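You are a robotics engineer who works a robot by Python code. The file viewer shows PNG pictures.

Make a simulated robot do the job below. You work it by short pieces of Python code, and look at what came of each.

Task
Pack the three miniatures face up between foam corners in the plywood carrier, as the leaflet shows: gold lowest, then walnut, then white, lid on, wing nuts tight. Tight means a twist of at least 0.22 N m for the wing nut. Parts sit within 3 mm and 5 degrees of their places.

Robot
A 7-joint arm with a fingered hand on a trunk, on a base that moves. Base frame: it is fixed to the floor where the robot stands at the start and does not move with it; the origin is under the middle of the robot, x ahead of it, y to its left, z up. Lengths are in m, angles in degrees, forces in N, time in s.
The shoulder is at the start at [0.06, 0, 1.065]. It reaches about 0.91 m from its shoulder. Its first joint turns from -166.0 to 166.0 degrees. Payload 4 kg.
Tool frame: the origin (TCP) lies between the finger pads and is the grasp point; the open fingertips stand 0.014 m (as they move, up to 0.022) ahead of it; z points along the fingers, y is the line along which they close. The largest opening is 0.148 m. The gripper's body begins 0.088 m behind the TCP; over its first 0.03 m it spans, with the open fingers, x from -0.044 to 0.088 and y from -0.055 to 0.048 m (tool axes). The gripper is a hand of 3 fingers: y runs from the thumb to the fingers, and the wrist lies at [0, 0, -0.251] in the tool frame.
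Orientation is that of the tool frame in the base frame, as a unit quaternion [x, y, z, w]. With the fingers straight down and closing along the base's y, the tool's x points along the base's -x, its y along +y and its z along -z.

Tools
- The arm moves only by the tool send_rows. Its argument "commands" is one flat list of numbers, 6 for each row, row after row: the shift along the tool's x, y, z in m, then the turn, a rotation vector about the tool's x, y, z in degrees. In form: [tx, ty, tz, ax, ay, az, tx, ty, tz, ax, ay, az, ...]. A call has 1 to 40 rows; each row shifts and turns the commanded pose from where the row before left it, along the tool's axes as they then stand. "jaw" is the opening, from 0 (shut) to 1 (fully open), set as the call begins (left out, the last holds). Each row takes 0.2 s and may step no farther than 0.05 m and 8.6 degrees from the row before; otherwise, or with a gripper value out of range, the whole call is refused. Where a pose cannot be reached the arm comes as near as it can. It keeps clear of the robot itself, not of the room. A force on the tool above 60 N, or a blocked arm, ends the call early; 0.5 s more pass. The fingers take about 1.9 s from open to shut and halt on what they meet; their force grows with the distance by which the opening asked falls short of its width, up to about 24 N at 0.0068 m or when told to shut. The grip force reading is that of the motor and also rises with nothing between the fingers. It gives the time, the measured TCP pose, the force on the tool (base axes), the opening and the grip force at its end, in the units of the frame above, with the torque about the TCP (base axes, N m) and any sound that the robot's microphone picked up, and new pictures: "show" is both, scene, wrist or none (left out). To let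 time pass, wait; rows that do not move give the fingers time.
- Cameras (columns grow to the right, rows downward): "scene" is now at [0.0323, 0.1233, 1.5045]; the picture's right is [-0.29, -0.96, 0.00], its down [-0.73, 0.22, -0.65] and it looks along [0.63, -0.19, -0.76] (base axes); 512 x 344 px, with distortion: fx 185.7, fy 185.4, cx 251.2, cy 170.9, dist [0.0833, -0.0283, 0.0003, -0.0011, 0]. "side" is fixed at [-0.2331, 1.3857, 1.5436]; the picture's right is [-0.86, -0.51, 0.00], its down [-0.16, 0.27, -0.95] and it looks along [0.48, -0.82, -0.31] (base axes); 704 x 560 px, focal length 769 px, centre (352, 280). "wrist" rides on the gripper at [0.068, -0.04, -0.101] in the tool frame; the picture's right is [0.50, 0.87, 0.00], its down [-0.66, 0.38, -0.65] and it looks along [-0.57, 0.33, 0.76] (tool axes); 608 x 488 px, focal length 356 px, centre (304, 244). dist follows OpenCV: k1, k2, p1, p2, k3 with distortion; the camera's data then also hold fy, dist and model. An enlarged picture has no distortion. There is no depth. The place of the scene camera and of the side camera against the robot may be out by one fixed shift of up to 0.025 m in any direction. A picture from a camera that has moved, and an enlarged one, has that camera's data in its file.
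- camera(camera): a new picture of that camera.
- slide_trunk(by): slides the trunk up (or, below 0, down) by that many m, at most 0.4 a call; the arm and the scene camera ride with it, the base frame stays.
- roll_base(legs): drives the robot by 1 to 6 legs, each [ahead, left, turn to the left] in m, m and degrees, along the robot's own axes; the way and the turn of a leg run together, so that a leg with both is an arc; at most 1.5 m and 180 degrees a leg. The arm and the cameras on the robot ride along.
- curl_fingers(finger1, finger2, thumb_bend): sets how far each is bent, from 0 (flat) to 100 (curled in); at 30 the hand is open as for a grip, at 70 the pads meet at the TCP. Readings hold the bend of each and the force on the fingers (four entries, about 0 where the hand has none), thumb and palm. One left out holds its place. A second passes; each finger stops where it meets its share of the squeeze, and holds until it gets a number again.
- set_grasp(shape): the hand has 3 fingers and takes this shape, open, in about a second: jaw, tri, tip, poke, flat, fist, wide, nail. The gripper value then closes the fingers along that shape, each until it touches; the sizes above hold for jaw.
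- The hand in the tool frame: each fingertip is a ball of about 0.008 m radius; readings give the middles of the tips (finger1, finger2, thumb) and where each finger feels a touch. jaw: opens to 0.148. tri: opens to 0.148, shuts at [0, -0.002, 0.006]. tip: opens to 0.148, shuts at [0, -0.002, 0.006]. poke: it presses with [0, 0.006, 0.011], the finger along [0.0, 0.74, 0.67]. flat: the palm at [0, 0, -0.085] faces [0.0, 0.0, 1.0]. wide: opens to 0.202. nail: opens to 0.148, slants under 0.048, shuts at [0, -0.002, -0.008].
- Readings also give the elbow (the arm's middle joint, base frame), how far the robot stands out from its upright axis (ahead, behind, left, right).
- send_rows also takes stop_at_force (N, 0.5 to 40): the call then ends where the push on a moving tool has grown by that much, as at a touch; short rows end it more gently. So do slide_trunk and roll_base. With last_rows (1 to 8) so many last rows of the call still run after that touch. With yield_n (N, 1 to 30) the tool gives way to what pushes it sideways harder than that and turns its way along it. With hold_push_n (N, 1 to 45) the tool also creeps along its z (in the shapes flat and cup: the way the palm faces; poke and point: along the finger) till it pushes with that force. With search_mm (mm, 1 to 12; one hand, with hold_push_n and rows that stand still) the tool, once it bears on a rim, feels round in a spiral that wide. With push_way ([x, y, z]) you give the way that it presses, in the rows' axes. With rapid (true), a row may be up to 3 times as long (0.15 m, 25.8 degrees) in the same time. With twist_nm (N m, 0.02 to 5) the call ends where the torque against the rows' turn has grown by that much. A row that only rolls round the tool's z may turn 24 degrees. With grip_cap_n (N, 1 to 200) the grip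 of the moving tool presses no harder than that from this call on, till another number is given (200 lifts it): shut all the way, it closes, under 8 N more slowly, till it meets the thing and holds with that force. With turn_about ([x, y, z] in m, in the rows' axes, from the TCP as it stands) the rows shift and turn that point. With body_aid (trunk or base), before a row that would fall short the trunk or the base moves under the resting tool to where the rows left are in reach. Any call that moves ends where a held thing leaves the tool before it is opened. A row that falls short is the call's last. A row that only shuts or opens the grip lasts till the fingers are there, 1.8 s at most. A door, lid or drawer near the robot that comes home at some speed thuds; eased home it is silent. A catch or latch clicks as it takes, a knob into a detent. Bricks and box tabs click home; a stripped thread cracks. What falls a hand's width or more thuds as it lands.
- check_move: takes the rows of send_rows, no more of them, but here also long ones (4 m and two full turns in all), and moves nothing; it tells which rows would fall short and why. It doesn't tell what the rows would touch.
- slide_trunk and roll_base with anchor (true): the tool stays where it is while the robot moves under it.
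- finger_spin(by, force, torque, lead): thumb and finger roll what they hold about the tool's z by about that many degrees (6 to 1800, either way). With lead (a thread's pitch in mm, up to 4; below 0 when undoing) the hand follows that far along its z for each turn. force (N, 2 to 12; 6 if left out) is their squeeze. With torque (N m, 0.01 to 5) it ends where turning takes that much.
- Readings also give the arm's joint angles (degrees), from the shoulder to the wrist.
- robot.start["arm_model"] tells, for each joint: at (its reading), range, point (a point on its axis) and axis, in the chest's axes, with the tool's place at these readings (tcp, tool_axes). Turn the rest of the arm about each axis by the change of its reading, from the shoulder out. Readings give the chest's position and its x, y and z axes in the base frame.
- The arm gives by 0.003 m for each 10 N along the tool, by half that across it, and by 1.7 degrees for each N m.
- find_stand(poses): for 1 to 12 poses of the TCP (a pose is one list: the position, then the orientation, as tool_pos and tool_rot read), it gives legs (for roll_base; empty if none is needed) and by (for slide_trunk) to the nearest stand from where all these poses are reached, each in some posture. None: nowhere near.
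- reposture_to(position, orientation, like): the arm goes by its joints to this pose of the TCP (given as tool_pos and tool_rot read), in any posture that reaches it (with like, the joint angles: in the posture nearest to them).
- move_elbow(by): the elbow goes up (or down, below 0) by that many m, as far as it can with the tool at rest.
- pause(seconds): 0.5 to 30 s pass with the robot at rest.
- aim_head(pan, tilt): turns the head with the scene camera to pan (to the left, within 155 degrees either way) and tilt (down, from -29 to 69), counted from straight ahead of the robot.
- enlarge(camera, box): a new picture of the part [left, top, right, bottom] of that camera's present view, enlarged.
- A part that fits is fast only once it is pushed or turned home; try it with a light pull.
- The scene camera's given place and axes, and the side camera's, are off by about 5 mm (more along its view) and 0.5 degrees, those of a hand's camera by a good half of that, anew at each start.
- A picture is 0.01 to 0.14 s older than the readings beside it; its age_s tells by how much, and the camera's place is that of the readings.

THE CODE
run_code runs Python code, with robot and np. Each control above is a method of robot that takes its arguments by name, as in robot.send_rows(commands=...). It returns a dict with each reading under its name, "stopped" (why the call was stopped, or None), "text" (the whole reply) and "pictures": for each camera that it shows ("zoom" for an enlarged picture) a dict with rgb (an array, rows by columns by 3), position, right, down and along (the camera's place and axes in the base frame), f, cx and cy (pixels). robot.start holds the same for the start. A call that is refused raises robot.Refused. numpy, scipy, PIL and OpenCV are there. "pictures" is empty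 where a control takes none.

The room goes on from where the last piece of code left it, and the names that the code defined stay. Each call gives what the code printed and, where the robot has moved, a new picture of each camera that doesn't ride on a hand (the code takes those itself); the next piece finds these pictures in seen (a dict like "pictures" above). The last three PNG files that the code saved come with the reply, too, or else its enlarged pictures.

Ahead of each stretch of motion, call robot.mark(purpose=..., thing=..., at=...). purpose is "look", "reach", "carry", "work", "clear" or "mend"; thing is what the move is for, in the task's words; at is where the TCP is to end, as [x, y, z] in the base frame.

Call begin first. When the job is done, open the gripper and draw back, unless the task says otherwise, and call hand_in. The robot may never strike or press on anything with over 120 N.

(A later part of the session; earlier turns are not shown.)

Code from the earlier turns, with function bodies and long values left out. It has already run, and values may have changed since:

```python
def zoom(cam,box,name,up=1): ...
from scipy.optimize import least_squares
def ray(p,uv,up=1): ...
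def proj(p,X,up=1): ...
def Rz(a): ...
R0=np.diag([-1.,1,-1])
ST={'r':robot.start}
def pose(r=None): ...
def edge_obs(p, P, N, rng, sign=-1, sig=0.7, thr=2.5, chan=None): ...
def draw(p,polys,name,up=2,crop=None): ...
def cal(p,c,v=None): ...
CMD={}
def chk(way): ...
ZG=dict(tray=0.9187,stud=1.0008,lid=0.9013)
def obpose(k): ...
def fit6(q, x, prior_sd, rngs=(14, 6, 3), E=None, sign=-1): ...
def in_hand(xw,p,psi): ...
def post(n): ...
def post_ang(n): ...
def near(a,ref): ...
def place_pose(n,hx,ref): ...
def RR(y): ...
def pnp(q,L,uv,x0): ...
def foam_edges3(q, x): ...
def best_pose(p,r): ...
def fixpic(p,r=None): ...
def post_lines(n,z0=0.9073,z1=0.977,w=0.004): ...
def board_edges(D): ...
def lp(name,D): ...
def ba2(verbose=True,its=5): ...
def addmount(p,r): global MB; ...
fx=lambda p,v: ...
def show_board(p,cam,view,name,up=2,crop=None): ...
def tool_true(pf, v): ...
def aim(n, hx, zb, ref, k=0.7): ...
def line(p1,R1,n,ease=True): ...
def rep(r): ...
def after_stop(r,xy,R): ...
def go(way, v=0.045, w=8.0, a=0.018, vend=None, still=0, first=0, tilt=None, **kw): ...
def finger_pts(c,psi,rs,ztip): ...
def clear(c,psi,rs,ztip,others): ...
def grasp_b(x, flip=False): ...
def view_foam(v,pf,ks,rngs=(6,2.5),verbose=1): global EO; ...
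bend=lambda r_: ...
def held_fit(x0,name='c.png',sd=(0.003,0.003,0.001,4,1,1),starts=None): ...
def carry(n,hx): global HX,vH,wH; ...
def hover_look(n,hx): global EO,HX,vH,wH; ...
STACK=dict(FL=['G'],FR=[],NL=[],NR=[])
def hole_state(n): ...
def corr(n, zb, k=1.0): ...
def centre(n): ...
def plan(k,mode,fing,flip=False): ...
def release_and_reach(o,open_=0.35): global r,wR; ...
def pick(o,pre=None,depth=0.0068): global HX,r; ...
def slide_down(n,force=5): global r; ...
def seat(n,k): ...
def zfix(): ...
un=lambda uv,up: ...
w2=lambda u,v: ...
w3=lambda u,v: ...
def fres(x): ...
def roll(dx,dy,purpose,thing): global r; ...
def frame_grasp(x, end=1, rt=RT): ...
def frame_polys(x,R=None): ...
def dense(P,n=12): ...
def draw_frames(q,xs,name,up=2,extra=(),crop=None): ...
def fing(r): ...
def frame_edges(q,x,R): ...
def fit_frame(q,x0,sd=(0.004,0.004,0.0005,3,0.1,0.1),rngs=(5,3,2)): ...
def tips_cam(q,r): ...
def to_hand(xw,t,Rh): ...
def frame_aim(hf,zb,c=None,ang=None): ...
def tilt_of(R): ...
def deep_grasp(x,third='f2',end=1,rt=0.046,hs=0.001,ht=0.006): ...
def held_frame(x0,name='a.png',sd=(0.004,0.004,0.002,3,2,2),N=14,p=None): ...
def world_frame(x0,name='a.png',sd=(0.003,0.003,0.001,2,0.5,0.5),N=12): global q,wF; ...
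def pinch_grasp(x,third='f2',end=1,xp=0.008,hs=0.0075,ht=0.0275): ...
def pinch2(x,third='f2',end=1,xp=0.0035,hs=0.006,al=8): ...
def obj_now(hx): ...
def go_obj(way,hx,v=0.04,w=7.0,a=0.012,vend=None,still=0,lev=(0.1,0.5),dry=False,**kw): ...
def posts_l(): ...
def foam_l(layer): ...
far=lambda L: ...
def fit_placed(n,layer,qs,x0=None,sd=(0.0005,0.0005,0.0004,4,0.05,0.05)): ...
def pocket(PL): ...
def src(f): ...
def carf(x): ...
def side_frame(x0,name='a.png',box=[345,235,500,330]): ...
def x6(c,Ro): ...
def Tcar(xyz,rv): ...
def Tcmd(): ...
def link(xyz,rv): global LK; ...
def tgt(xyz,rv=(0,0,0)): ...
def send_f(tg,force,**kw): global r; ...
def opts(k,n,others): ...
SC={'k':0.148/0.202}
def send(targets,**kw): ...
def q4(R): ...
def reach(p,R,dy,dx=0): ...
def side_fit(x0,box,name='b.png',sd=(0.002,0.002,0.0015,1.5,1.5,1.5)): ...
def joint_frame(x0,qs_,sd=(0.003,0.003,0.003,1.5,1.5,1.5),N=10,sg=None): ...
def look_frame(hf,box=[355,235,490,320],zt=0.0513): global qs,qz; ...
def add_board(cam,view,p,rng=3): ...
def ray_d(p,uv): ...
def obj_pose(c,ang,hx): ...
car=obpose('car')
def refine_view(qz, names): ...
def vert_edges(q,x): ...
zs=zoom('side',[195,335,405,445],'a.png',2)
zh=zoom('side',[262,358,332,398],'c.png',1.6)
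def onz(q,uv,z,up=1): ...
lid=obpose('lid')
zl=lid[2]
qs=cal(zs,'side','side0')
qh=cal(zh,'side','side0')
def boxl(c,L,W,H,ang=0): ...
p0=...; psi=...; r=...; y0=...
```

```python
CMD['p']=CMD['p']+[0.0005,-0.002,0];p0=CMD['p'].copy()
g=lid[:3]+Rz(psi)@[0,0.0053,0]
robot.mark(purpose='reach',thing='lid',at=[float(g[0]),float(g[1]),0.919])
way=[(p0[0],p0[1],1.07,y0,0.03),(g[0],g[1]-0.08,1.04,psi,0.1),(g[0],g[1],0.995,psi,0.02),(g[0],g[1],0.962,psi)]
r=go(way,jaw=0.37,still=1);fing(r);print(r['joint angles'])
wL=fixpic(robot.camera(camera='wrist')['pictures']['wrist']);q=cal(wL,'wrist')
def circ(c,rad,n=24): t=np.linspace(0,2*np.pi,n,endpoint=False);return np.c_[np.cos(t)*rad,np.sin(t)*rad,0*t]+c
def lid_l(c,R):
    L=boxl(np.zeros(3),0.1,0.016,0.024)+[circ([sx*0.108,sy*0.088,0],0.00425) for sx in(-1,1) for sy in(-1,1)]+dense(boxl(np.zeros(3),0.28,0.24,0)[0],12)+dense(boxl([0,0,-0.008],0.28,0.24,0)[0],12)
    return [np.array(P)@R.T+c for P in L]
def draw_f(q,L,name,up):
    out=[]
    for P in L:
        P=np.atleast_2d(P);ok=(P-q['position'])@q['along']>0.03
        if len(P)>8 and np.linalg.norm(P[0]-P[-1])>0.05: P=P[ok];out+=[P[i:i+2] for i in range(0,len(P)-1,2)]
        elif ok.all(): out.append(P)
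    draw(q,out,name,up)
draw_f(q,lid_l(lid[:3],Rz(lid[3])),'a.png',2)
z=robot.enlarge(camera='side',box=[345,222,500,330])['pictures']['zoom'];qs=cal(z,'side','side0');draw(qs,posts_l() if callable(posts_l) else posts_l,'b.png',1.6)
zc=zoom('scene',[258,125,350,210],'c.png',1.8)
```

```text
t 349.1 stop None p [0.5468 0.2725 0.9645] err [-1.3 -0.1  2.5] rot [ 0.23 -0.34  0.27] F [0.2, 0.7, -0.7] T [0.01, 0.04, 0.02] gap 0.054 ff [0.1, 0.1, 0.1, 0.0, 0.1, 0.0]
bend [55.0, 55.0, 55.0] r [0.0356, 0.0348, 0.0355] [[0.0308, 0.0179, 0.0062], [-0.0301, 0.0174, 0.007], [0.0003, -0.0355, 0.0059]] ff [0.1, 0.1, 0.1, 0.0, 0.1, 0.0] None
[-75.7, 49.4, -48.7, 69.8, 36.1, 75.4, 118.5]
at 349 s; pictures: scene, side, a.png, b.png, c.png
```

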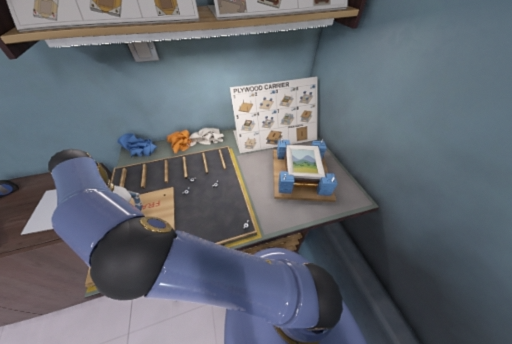

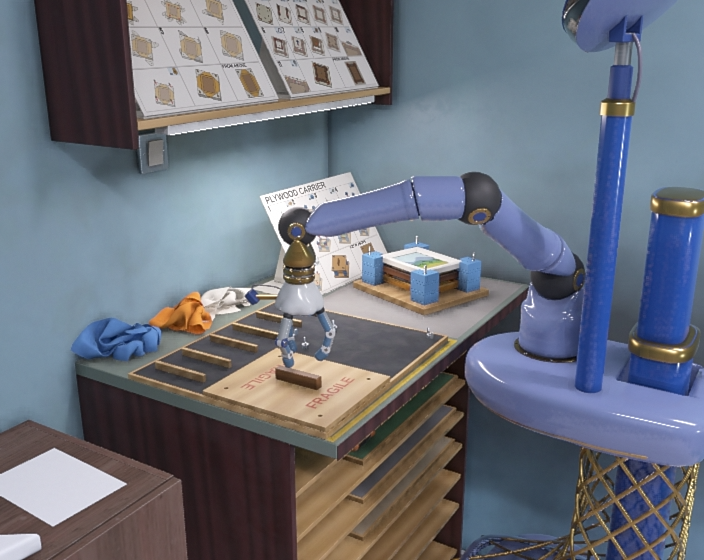

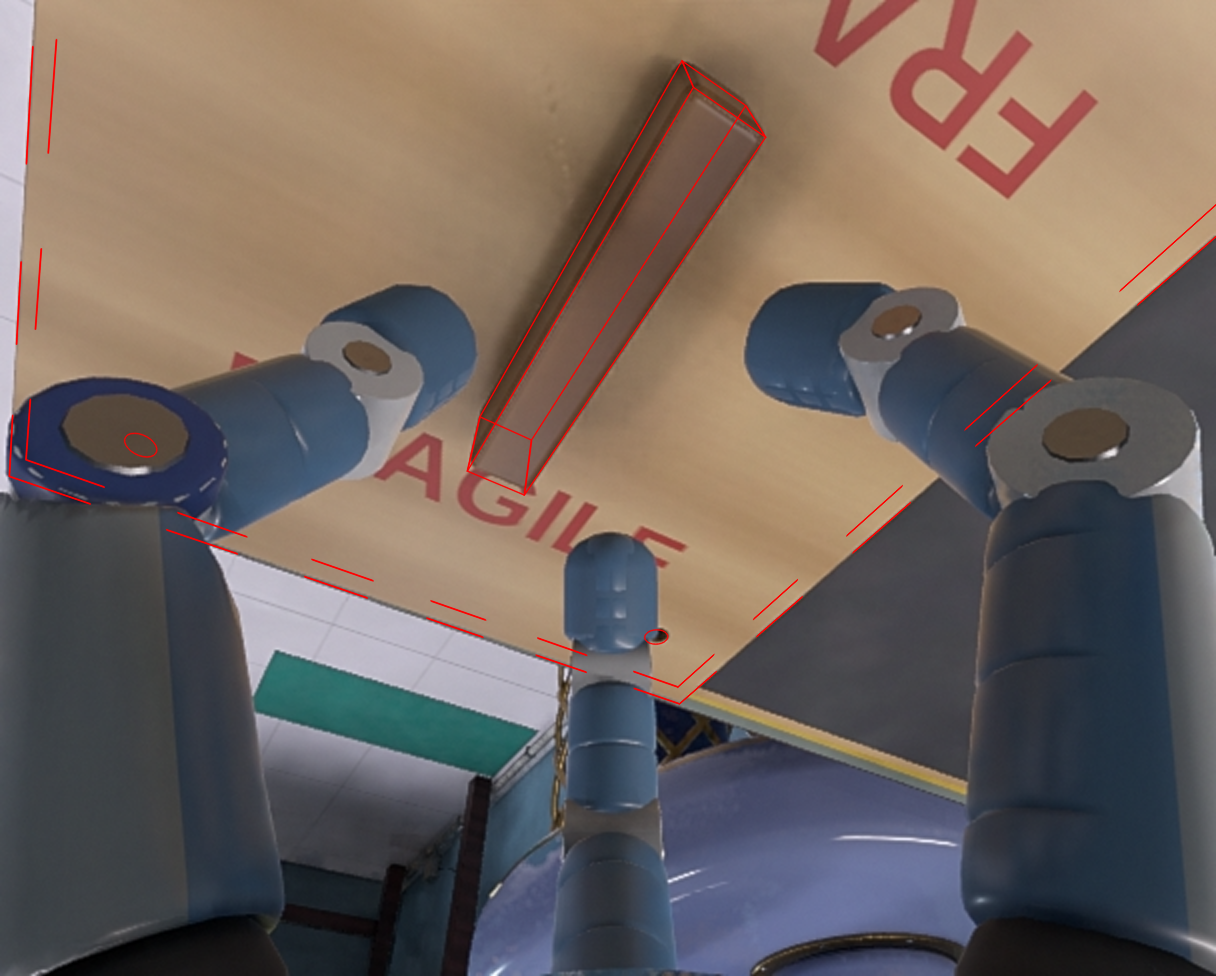

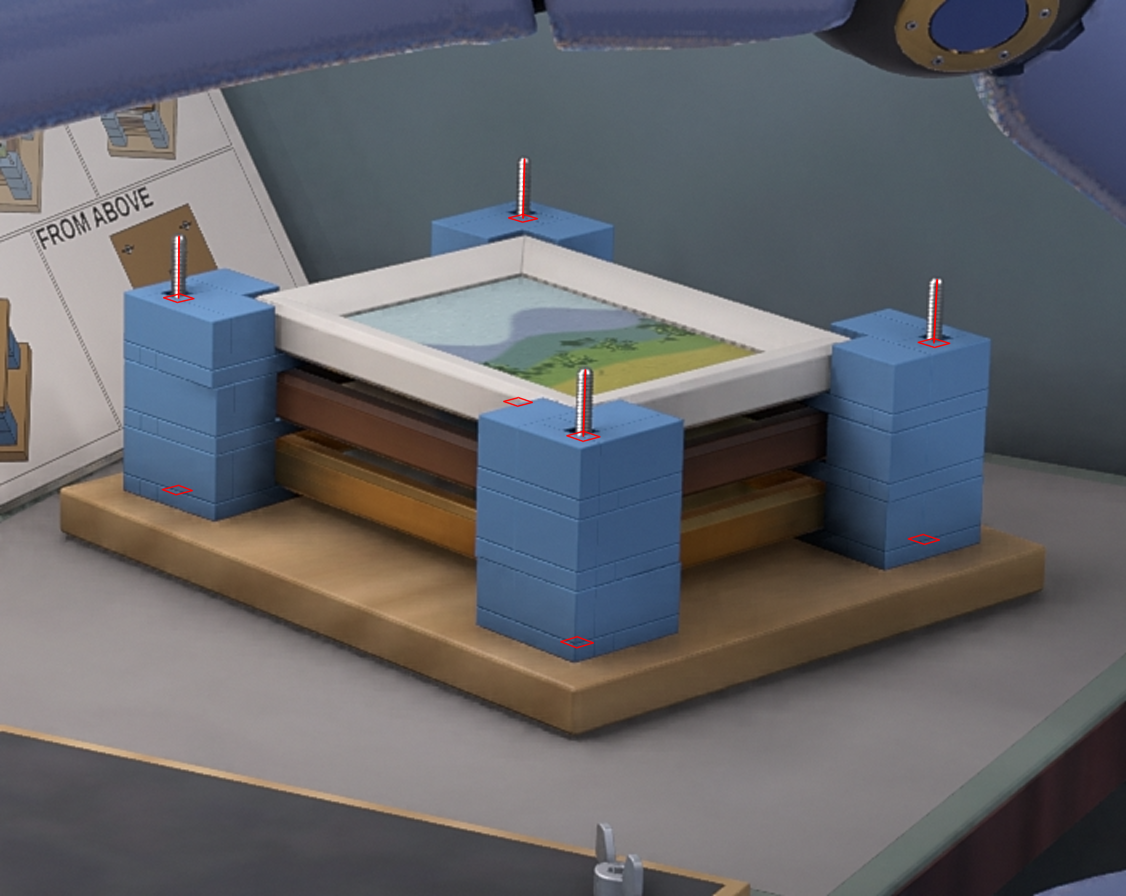

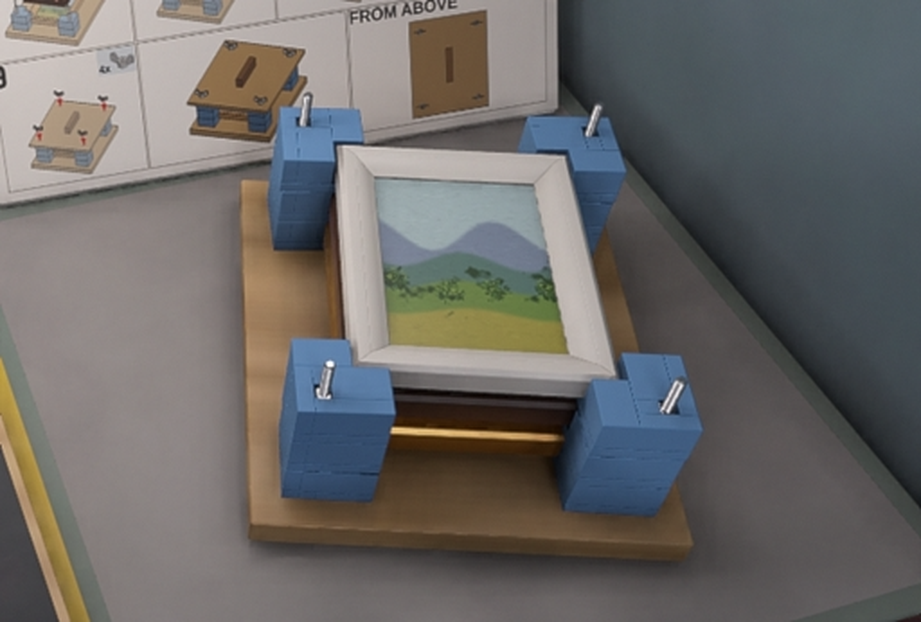

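```python
r=go([(g[0]+0.001,g[1],0.9185,psi)],a=0.010)
r=send([(CMD['p'],CMD['R'])]*2,jaw=0.0,grip_cap_n=15);rep(r);fing(r)
for i in range(3):
    if r['finger forces'][4]>9: break
    r=send([(CMD['p'],CMD['R'])]*3);fing(r)
wL=fixpic(robot.camera(camera='wrist')['pictures']['wrist']);q=cal(wL,'wrist');draw_f(q,lid_l(lid[:3],Rz(lid[3])),'a.png',2)
z=robot.enlarge(camera='side',box=[195,300,405,445])['pictures']['zoom'];qs=cal(z,'side','side0');draw_f(qs,lid_l(lid[:3],Rz(lid[3])),'b.png',1.8)
```

```text
t 350.5 stop None p [0.5479 0.2725 0.9199] err [-1.2 -0.1  1.4] rot [ 0.23 -0.34  0.27] F [-0.4, 0.0, 0.1] T [0.01, -0.02, -0.02] gap 0.054 ff [0.0, 0.1, 0.1, 0.0, 0.0, 0.1]
t 352.4 stop None p [0.5478 0.2727 0.9188] err [-1.3  0.1  0.3] rot [ 0.23 -0.34  0.16] F [0.8, -1.5, 1.5] T [-0.02, -0.02, -0.04] gap 0.021 ff [2.7, 0.0, 0.0, 0.1, 1.3, 0.1]
bend [65.0, 62.0, 63.0] r [0.015, 0.0224, 0.0216] [[0.0123, 0.0086, 0.0074], [-0.0196, 0.0108, 0.0055], [0.0004, -0.0216, 0.0068]] ff [2.7, 0.0, 0.0, 0.1, 1.3, 0.1] [[0.0129, 0.0031, 0.0063], None, [-0.0003, -0.0152, 0.0068]]
bend [71.0, 69.0, 63.0] r [0.0086, 0.0127, 0.0199] [[0.002, 0.0084, 0.006], [-0.01, 0.0079, 0.0028], [-0.0002, -0.0199, 0.0059]] ff [14.1, 9.4, 0.0, 0.0, 16.0, 0.0] [[0.0009, 0.0034, 0.0054], [-0.008, 0.004, 0.003], [-0.0001, -0.0149, 0.0061]]
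at 353 s; pictures: scene, side, a.png, b.png
```

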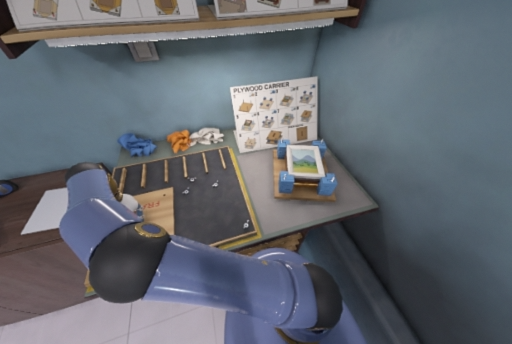

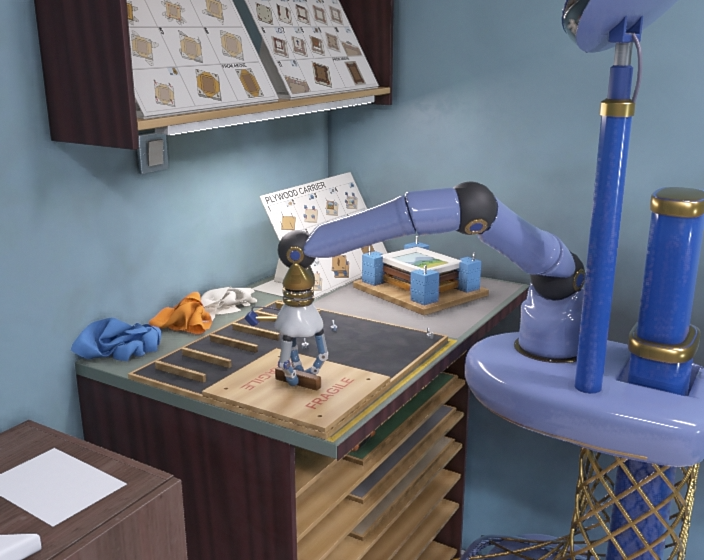

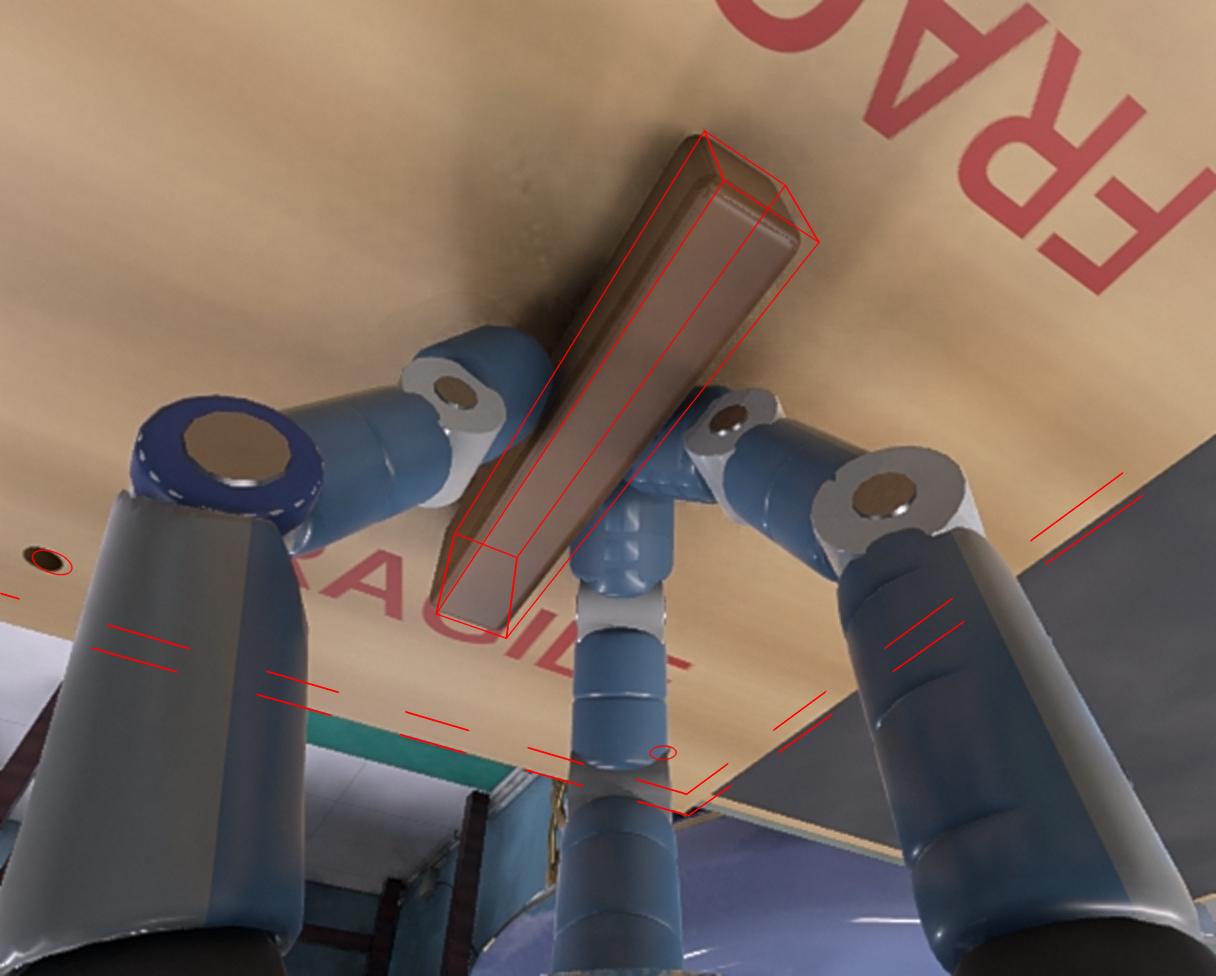

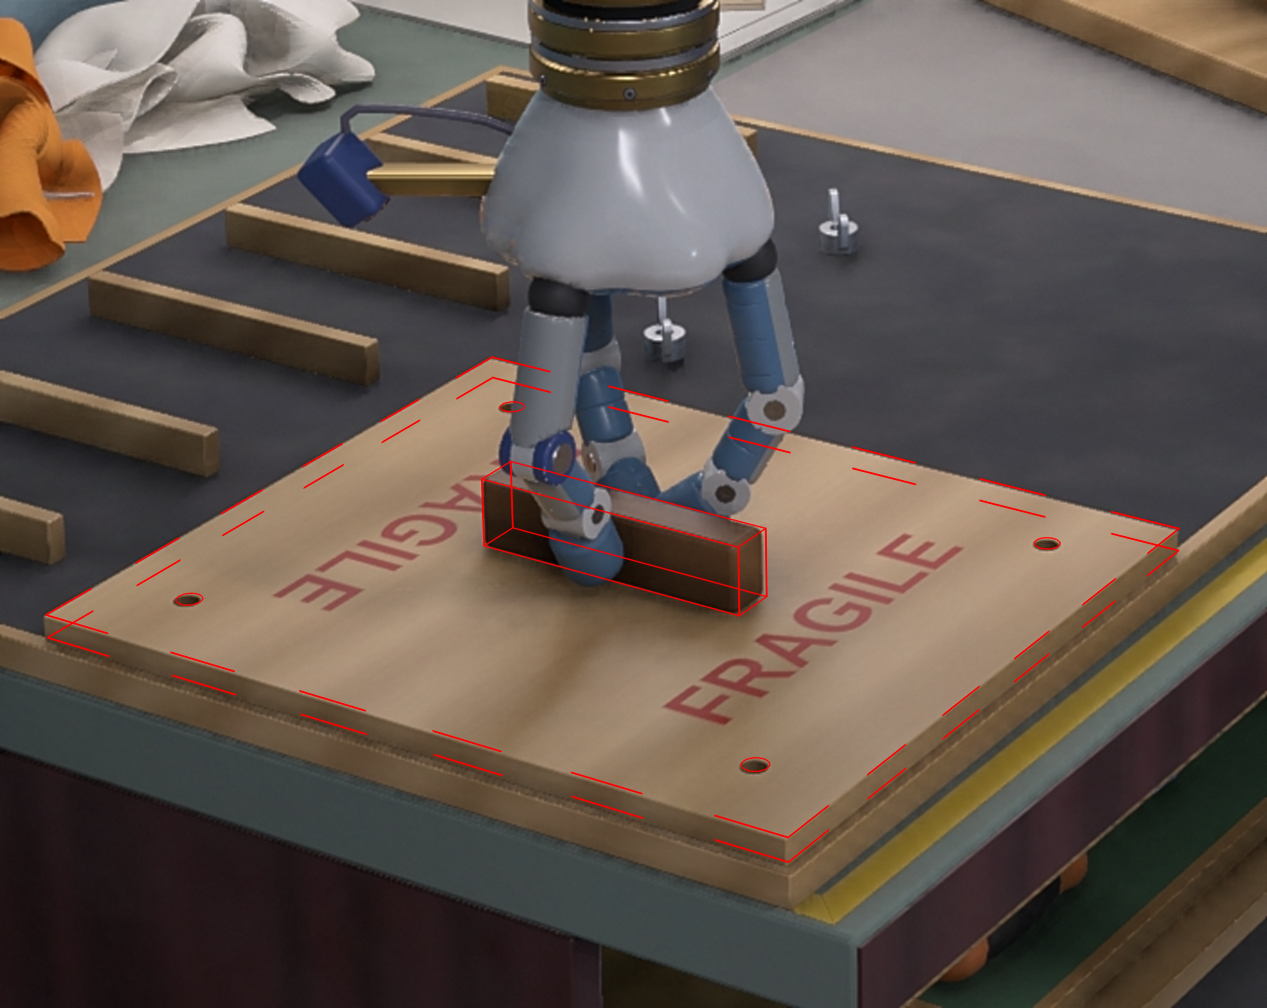

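```python
def lid_edges(q,x):
    R=RR(x);c=R.T@(q['position']-x[:3]);out=[];sq=np.array([(-.14,-.12),(.14,-.12),(.14,.12),(-.14,.12)])
    for i in range(4):
        p_,q_=sq[i],sq[(i+1)%4];t=(q_-p_)/np.linalg.norm(q_-p_);nr=np.array([t[1],-t[0]]);facing=(c[:2]-p_)@nr
        for zz in ((0,-0.008) if facing>0.05 else (0,)): out+=[[*(p_+(q_-p_)*s_),zz,*nr,0] for s_ in np.linspace(.03,.97,30)]
    for sx in(-1,1):
        for sy in(-1,1):
            for t in np.linspace(0,2*np.pi,12,endpoint=False): out.append([sx*.108+.00425*np.cos(t),sy*.088+.00425*np.sin(t),0,np.cos(t),np.sin(t),0])
    if np.linalg.norm(c)>0.5:
        for p_ in sq:
            nr=p_/np.linalg.norm(p_)
            if abs(nr@c[:2])/np.linalg.norm(c[:2])<0.6: out+=[[*p_,-h,*nr,0] for h in np.linspace(0.0015,0.0065,8)]
    E=np.array(out);P=E[:,:3]@R.T+x[:3];ok=(P-q['position'])@q['along']>0.03;E,P=E[ok],P[ok];uv=proj(q,P);Hh,W_=np.asarray(q['rgb']).shape[:2]
    return E[(uv[:,0]>4)&(uv[:,0]<W_-5)&(uv[:,1]>4)&(uv[:,1]<Hh-5)]
def lid_fit(x0,qs_,sd=(0.003,0.003,0.003,2,3,3),N=8,rngs=(10,5,3,2)):
    best=None;rs=np.random.RandomState(2);x0=np.array(x0,float)
    for k in range(N):
        x=x0+(rs.randn(6)*[0.001,0.001,0.0007,0.5,0.7,0.7] if k else 0)
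        for rng in rngs:
            O=[]
            for q_ in qs_:
                R=RR(x);E=lid_edges(q_,x);O.append((q_,E)+edge_obs(q_,E[:,:3]@R.T+x[:3],E[:,3:6]@R.T,rng,sign=0,sig=0.9,thr=3))
            def f(y):
                R=RR(y);return np.r_[np.concatenate([((proj(q_,E[:,:3]@R.T+y[:3])-qq)*nn).sum(1)[ok] for q_,E,qq,nn,ok in O])/0.7,(y-x0)/np.array(sd)]
            s=least_squares(f,x,loss='cauchy',f_scale=max(1,rng/3),x_scale=[1e-3]*3+[1]*3);x=s.x
        sc=(np.abs(s.fun[:-6])<1.2).sum()
        if best is None or sc>best[0]: best=(sc,x.copy(),len(s.fun)-6)
    x=best[1];print('lid',np.round(x[:3],4),np.round(x[3:],2),best[0],'/',best[2]);return x
xl=lid_fit(np.r_[lid,0,0],[qs,q],sd=(0.002,0.002,0.0005,1,0.3,0.3));p,R=pose();HL0=to_hand(xl,p,R@R0);print(HL0)
robot.mark(purpose='carry',thing='lid',at=[float(car[0]),float(car[1]),1.004])
r=send(line(CMD['p']+[0,0,0.014],CMD['R'],3)+[(CMD['p']+[0,0,0.014],CMD['R'])]*2);rep(r);fing(r)
wL=fixpic(robot.camera(camera='wrist')['pictures']['wrist']);q=cal(wL,'wrist')
z=robot.enlarge(camera='side',box=[195,300,405,445])['pictures']['zoom'];qs=cal(z,'side','side0')
p,R=pose();Rh=R@R0;xl=lid_fit(x6(p+Rh@HL0[:3],Rh@RR(HL0)),[qs,q]);HL=to_hand(xl,p,Rh);print(HL)
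draw_f(q,lid_l(xl[:3],RR(xl)),'a.png',2);draw_f(qs,lid_l(xl[:3],RR(xl)),'b.png',1.8)
```

```text
lid [0.5478 0.2795 0.9005] [-0.12 -0.04 -0.06] 228 / 264
[  0.0011  -0.0056  -0.0192 179.654    0.385   -0.2812]
t 354.6 stop None p [0.5489 0.2724 0.9353] err [-0.2 -0.2  2.8] rot [ 0.11 -0.23  0.27] F [0.9, 0.4, -4.9] T [-0.02, 0.01, 0.02] gap 0.0164 ff [15.5, 8.2, 0.1, 0.0, 18.5, 0.1]
bend [71.0, 69.0, 64.0] r [0.0072, 0.0115, 0.0219] [[0.0025, 0.0067, 0.0047], [-0.0105, 0.0046, 0.0033], [-0.0002, -0.0219, 0.007]] ff [15.5, 8.2, 0.1, 0.0, 18.5, 0.1] [[0.0001, 0.002, 0.006], [-0.0096, 0.0013, 0.0043], [0.0005, -0.0162, 0.0067]]
lid [0.5473 0.2806 0.9146] [-3.7  -2.79  0.19] 210 / 272
[  0.0016  -0.0082  -0.0207 176.0676   2.8988  -0.428 ]
at 355 s; pictures: scene, side, a.png, b.png
```

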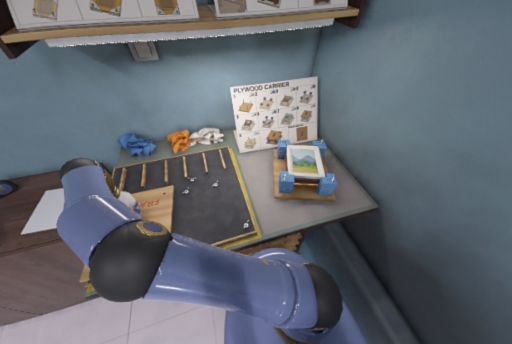

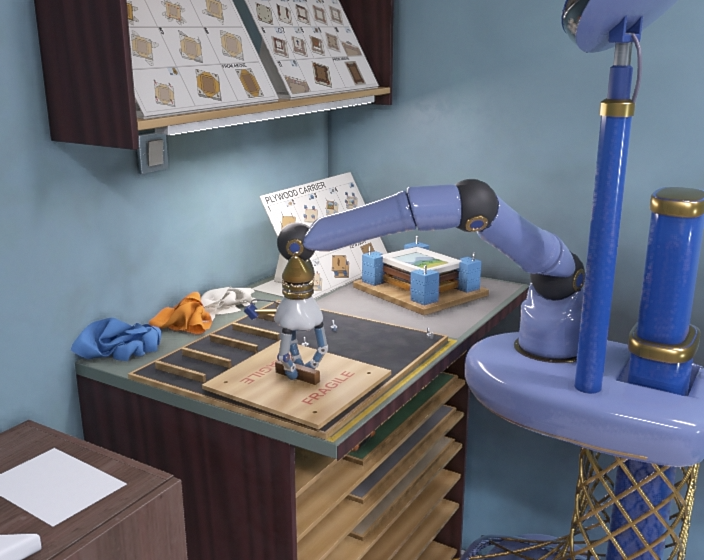

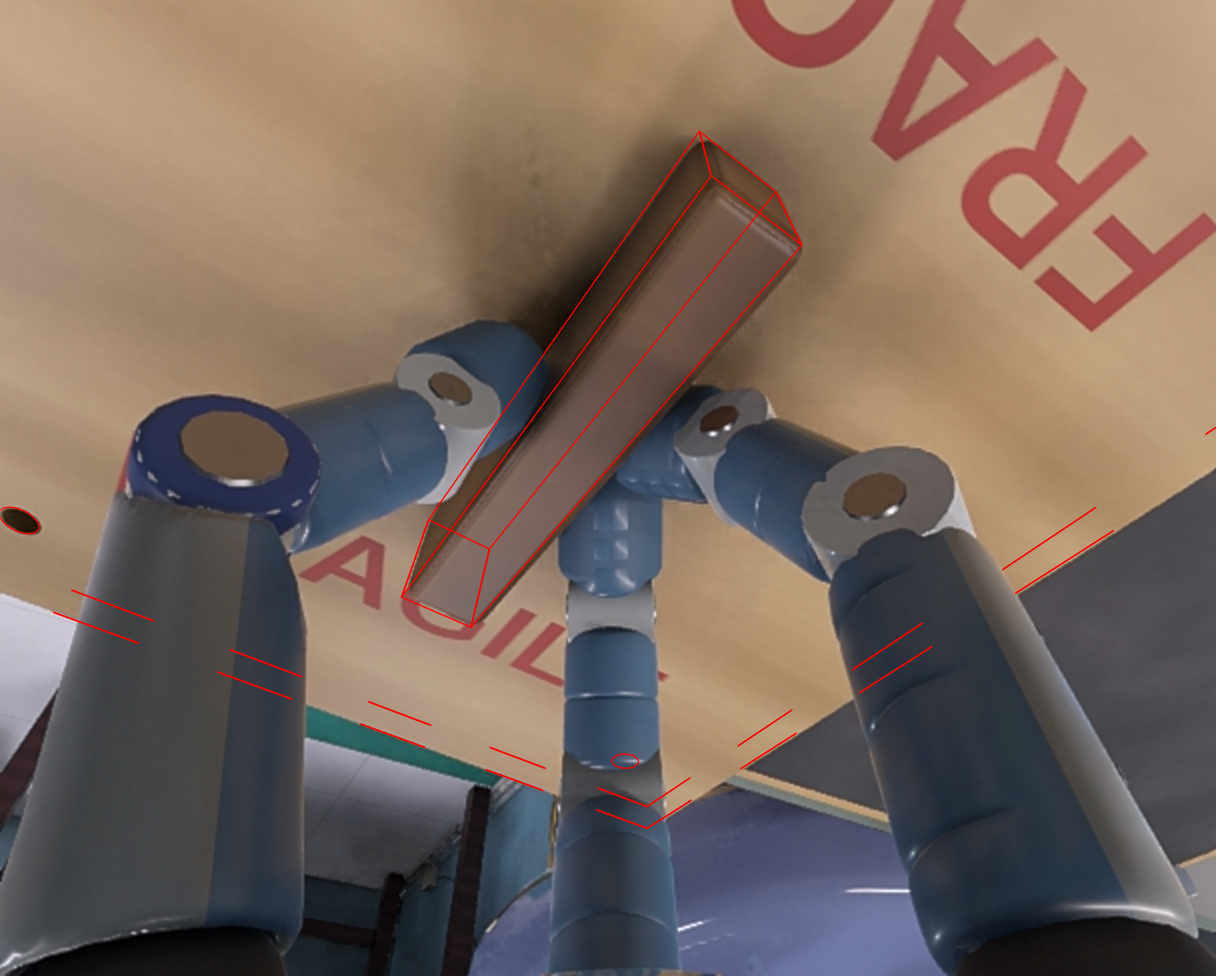

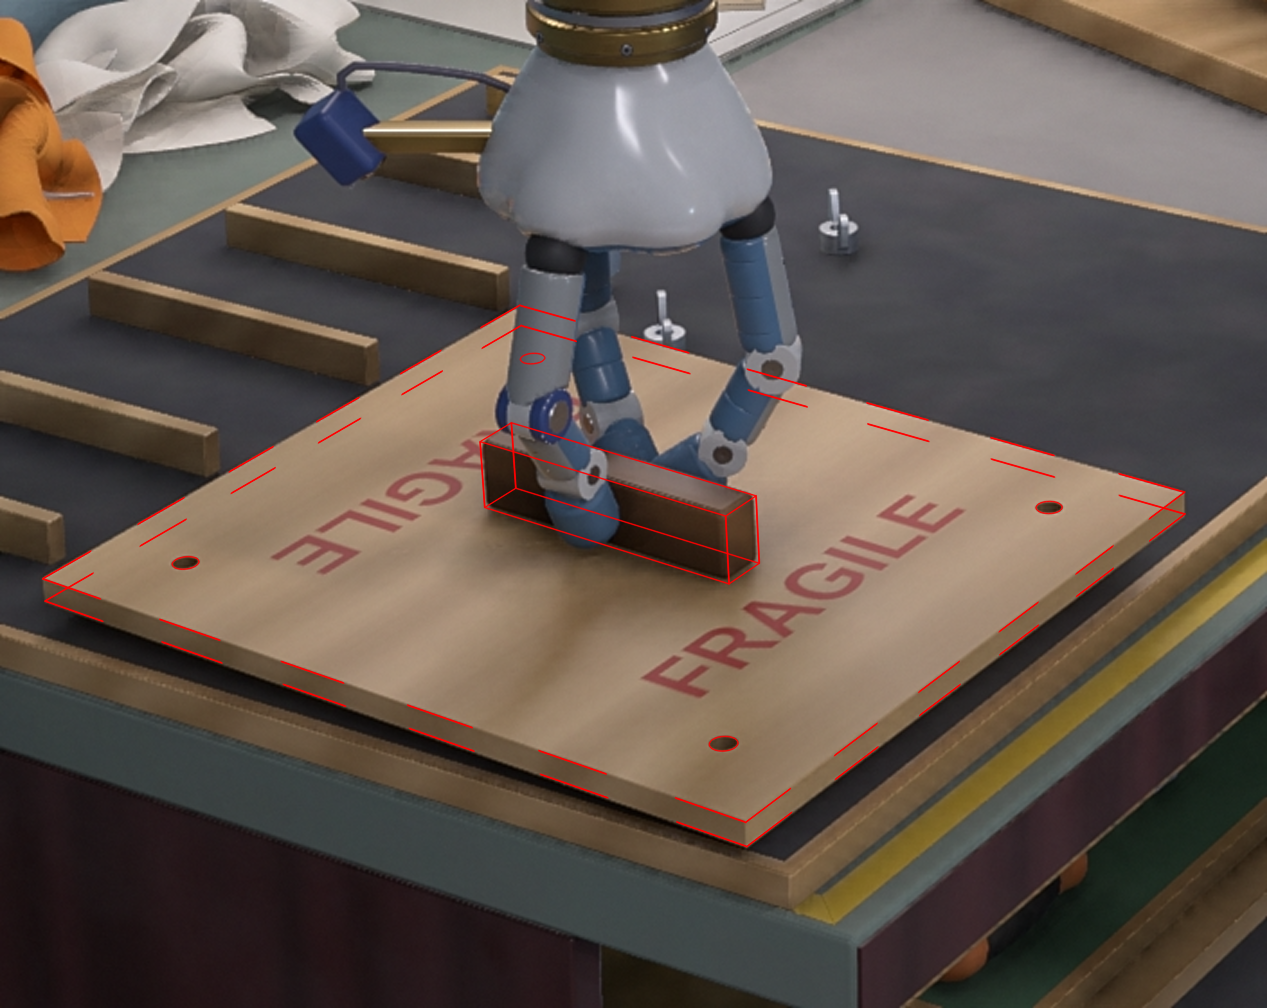

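```python
r=robot.pause(seconds=1.0);ST['r']=r;rep(r);fing(r)
wL=fixpic(robot.camera(camera='wrist')['pictures']['wrist']);q=cal(wL,'wrist')
z=robot.enlarge(camera='side',box=[195,300,405,445])['pictures']['zoom'];qs=cal(z,'side','side0')
p,R=pose();Rh=R@R0;xl=lid_fit(xl,[qs,q],N=4);HL2=to_hand(xl,p,Rh);print(HL,HL2)
```

```text
t 355.6 stop None p [0.5489 0.2724 0.9353] err [-0.2 -0.2  2.8] rot [ 0.11 -0.23  0.27] F [0.2, -0.2, -3.5] T [-0.04, 0.01, 0.03] gap 0.0168 ff [15.9, 7.7, 0.0, 0.0, 19.4, 0.0]
bend [72.0, 69.0, 63.0] r [0.0072, 0.0115, 0.0219] [[0.0025, 0.0067, 0.0047], [-0.0105, 0.0046, 0.0033], [-0.0002, -0.0219, 0.007]] ff [15.9, 7.7, 0.0, 0.0, 19.4, 0.0] [[0.0011, 0.0013, 0.0049], [-0.0087, 0.0008, 0.0033], [0.0007, -0.0178, 0.0061]]
lid [0.5474 0.2815 0.9147] [-3.57 -2.6  -0.36] 206 / 274
[  0.0016  -0.0082  -0.0207 176.0676   2.8988  -0.428 ] [  0.0015  -0.009   -0.0206 176.2153   2.7109   0.117 ]
at 356 s; pictures: scene, side, 590_zoom.png
```

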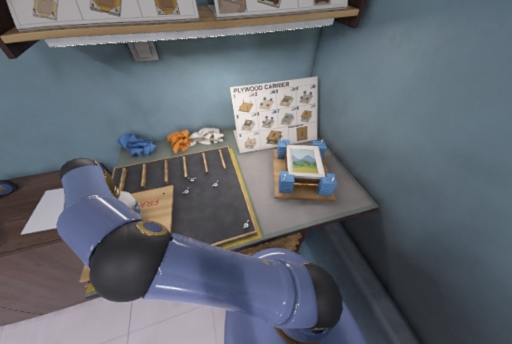

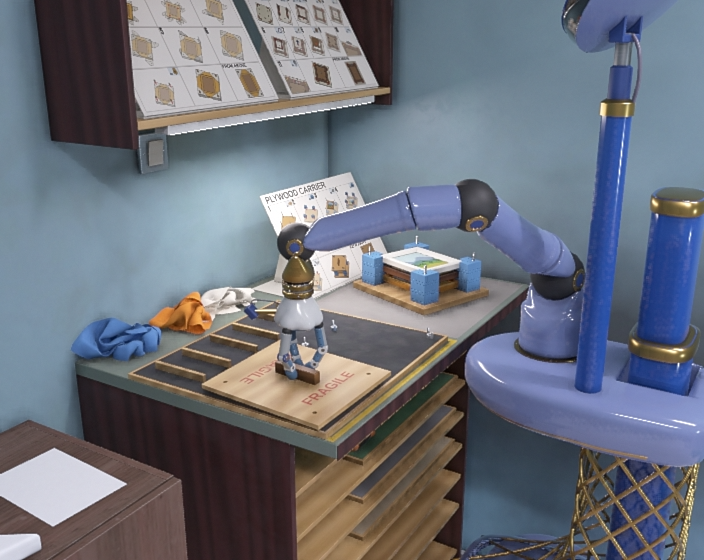

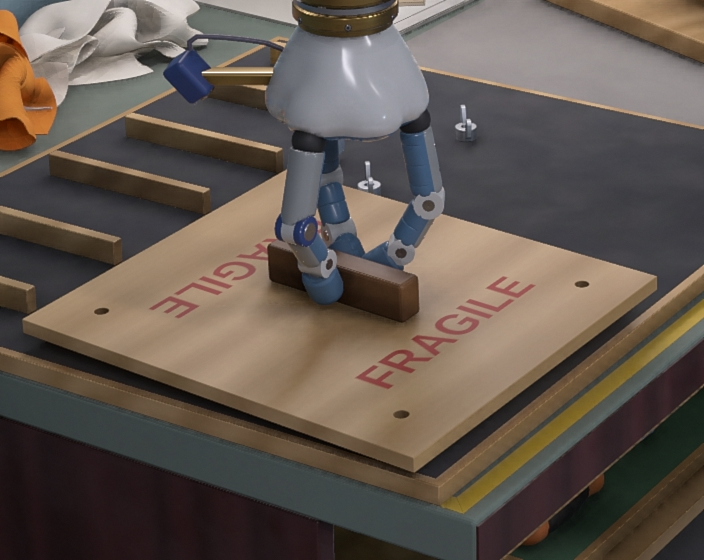

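```python
HL=HL2;cx,cy=car[:2]+np.array([0.0,0.0008])
way=[(0.548,0.281,0.97,-3.6,0.035),(0.57,0.0,1.05,-11,0.12),(cx,cy,1.05,car[3],0.022),(cx,cy,1.0185,car[3])]
r=go_obj(way,HL,a=0.010,vend=0.005,still=2);fing(r);print(r['joint angles'])
def look_lid(hl,box=[340,205,505,300]):
    global q,qs,qc,xl
    q=cal(fixpic(robot.camera(camera='wrist')['pictures']['wrist']),'wrist')
    qs=cal(robot.enlarge(camera='side',box=box)['pictures']['zoom'],'side','side0')
    p,R=pose();Rh=R@R0;xm=x6(p+Rh@hl[:3],Rh@RR(hl));print('readings',carf(xm));xl=lid_fit(xm,[qs,q],N=6);print('fit',carf(xl))
    PLs=posts_l() if callable(posts_l) else posts_l
    draw_f(q,lid_l(xl[:3],RR(xl)),'a.png',1.6);draw_f(qs,lid_l(xl[:3],RR(xl))+[np.array([post(n),post(n)+[0,0,xl[2]-post(n)[2]]]) for n in STACK],'b.png',2.2)
    return xl
xl=look_lid(HL);zc=zoom('scene',[250,105,360,210],'c.png',2)
```

```text
t 361.6 stop None p [ 0.6074 -0.3971  1.037 ] err [ 1.3  0.8 -1.6] rot [0.3  0.12 0.22] F [0.1, 0.2, -3.3] T [0.0, 0.02, 0.01] gap 0.0172 ff [15.1, 8.6, 0.1, 0.0, 20.4, 0.1]
bend [72.0, 69.0, 63.0] r [0.0072, 0.013, 0.0219] [[0.0025, 0.0067, 0.0047], [-0.0123, 0.0041, 0.0035], [-0.0002, -0.0219, 0.007]] ff [15.1, 8.6, 0.1, 0.0, 20.4, 0.1] [[0.0018, 0.0004, 0.0053], [-0.01, 0.0017, 0.0052], [0.0, -0.0186, 0.0057]]
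[-7.4, 37.1, -59.6, 82.6, 34.3, 80.4, 52.2]
readings (array([  0.57,   1.99, 116.49]), array([0.24, 0.21, 0.22]))
lid [ 0.6091 -0.3892  1.0174] [-21.9    0.26   0.58] 225 / 254
fit (array([  1.77,   0.04, 116.96]), array([ 0.03,  0.63, -1.44]))
at 362 s; pictures: scene, side, a.png, b.png, c.png
```

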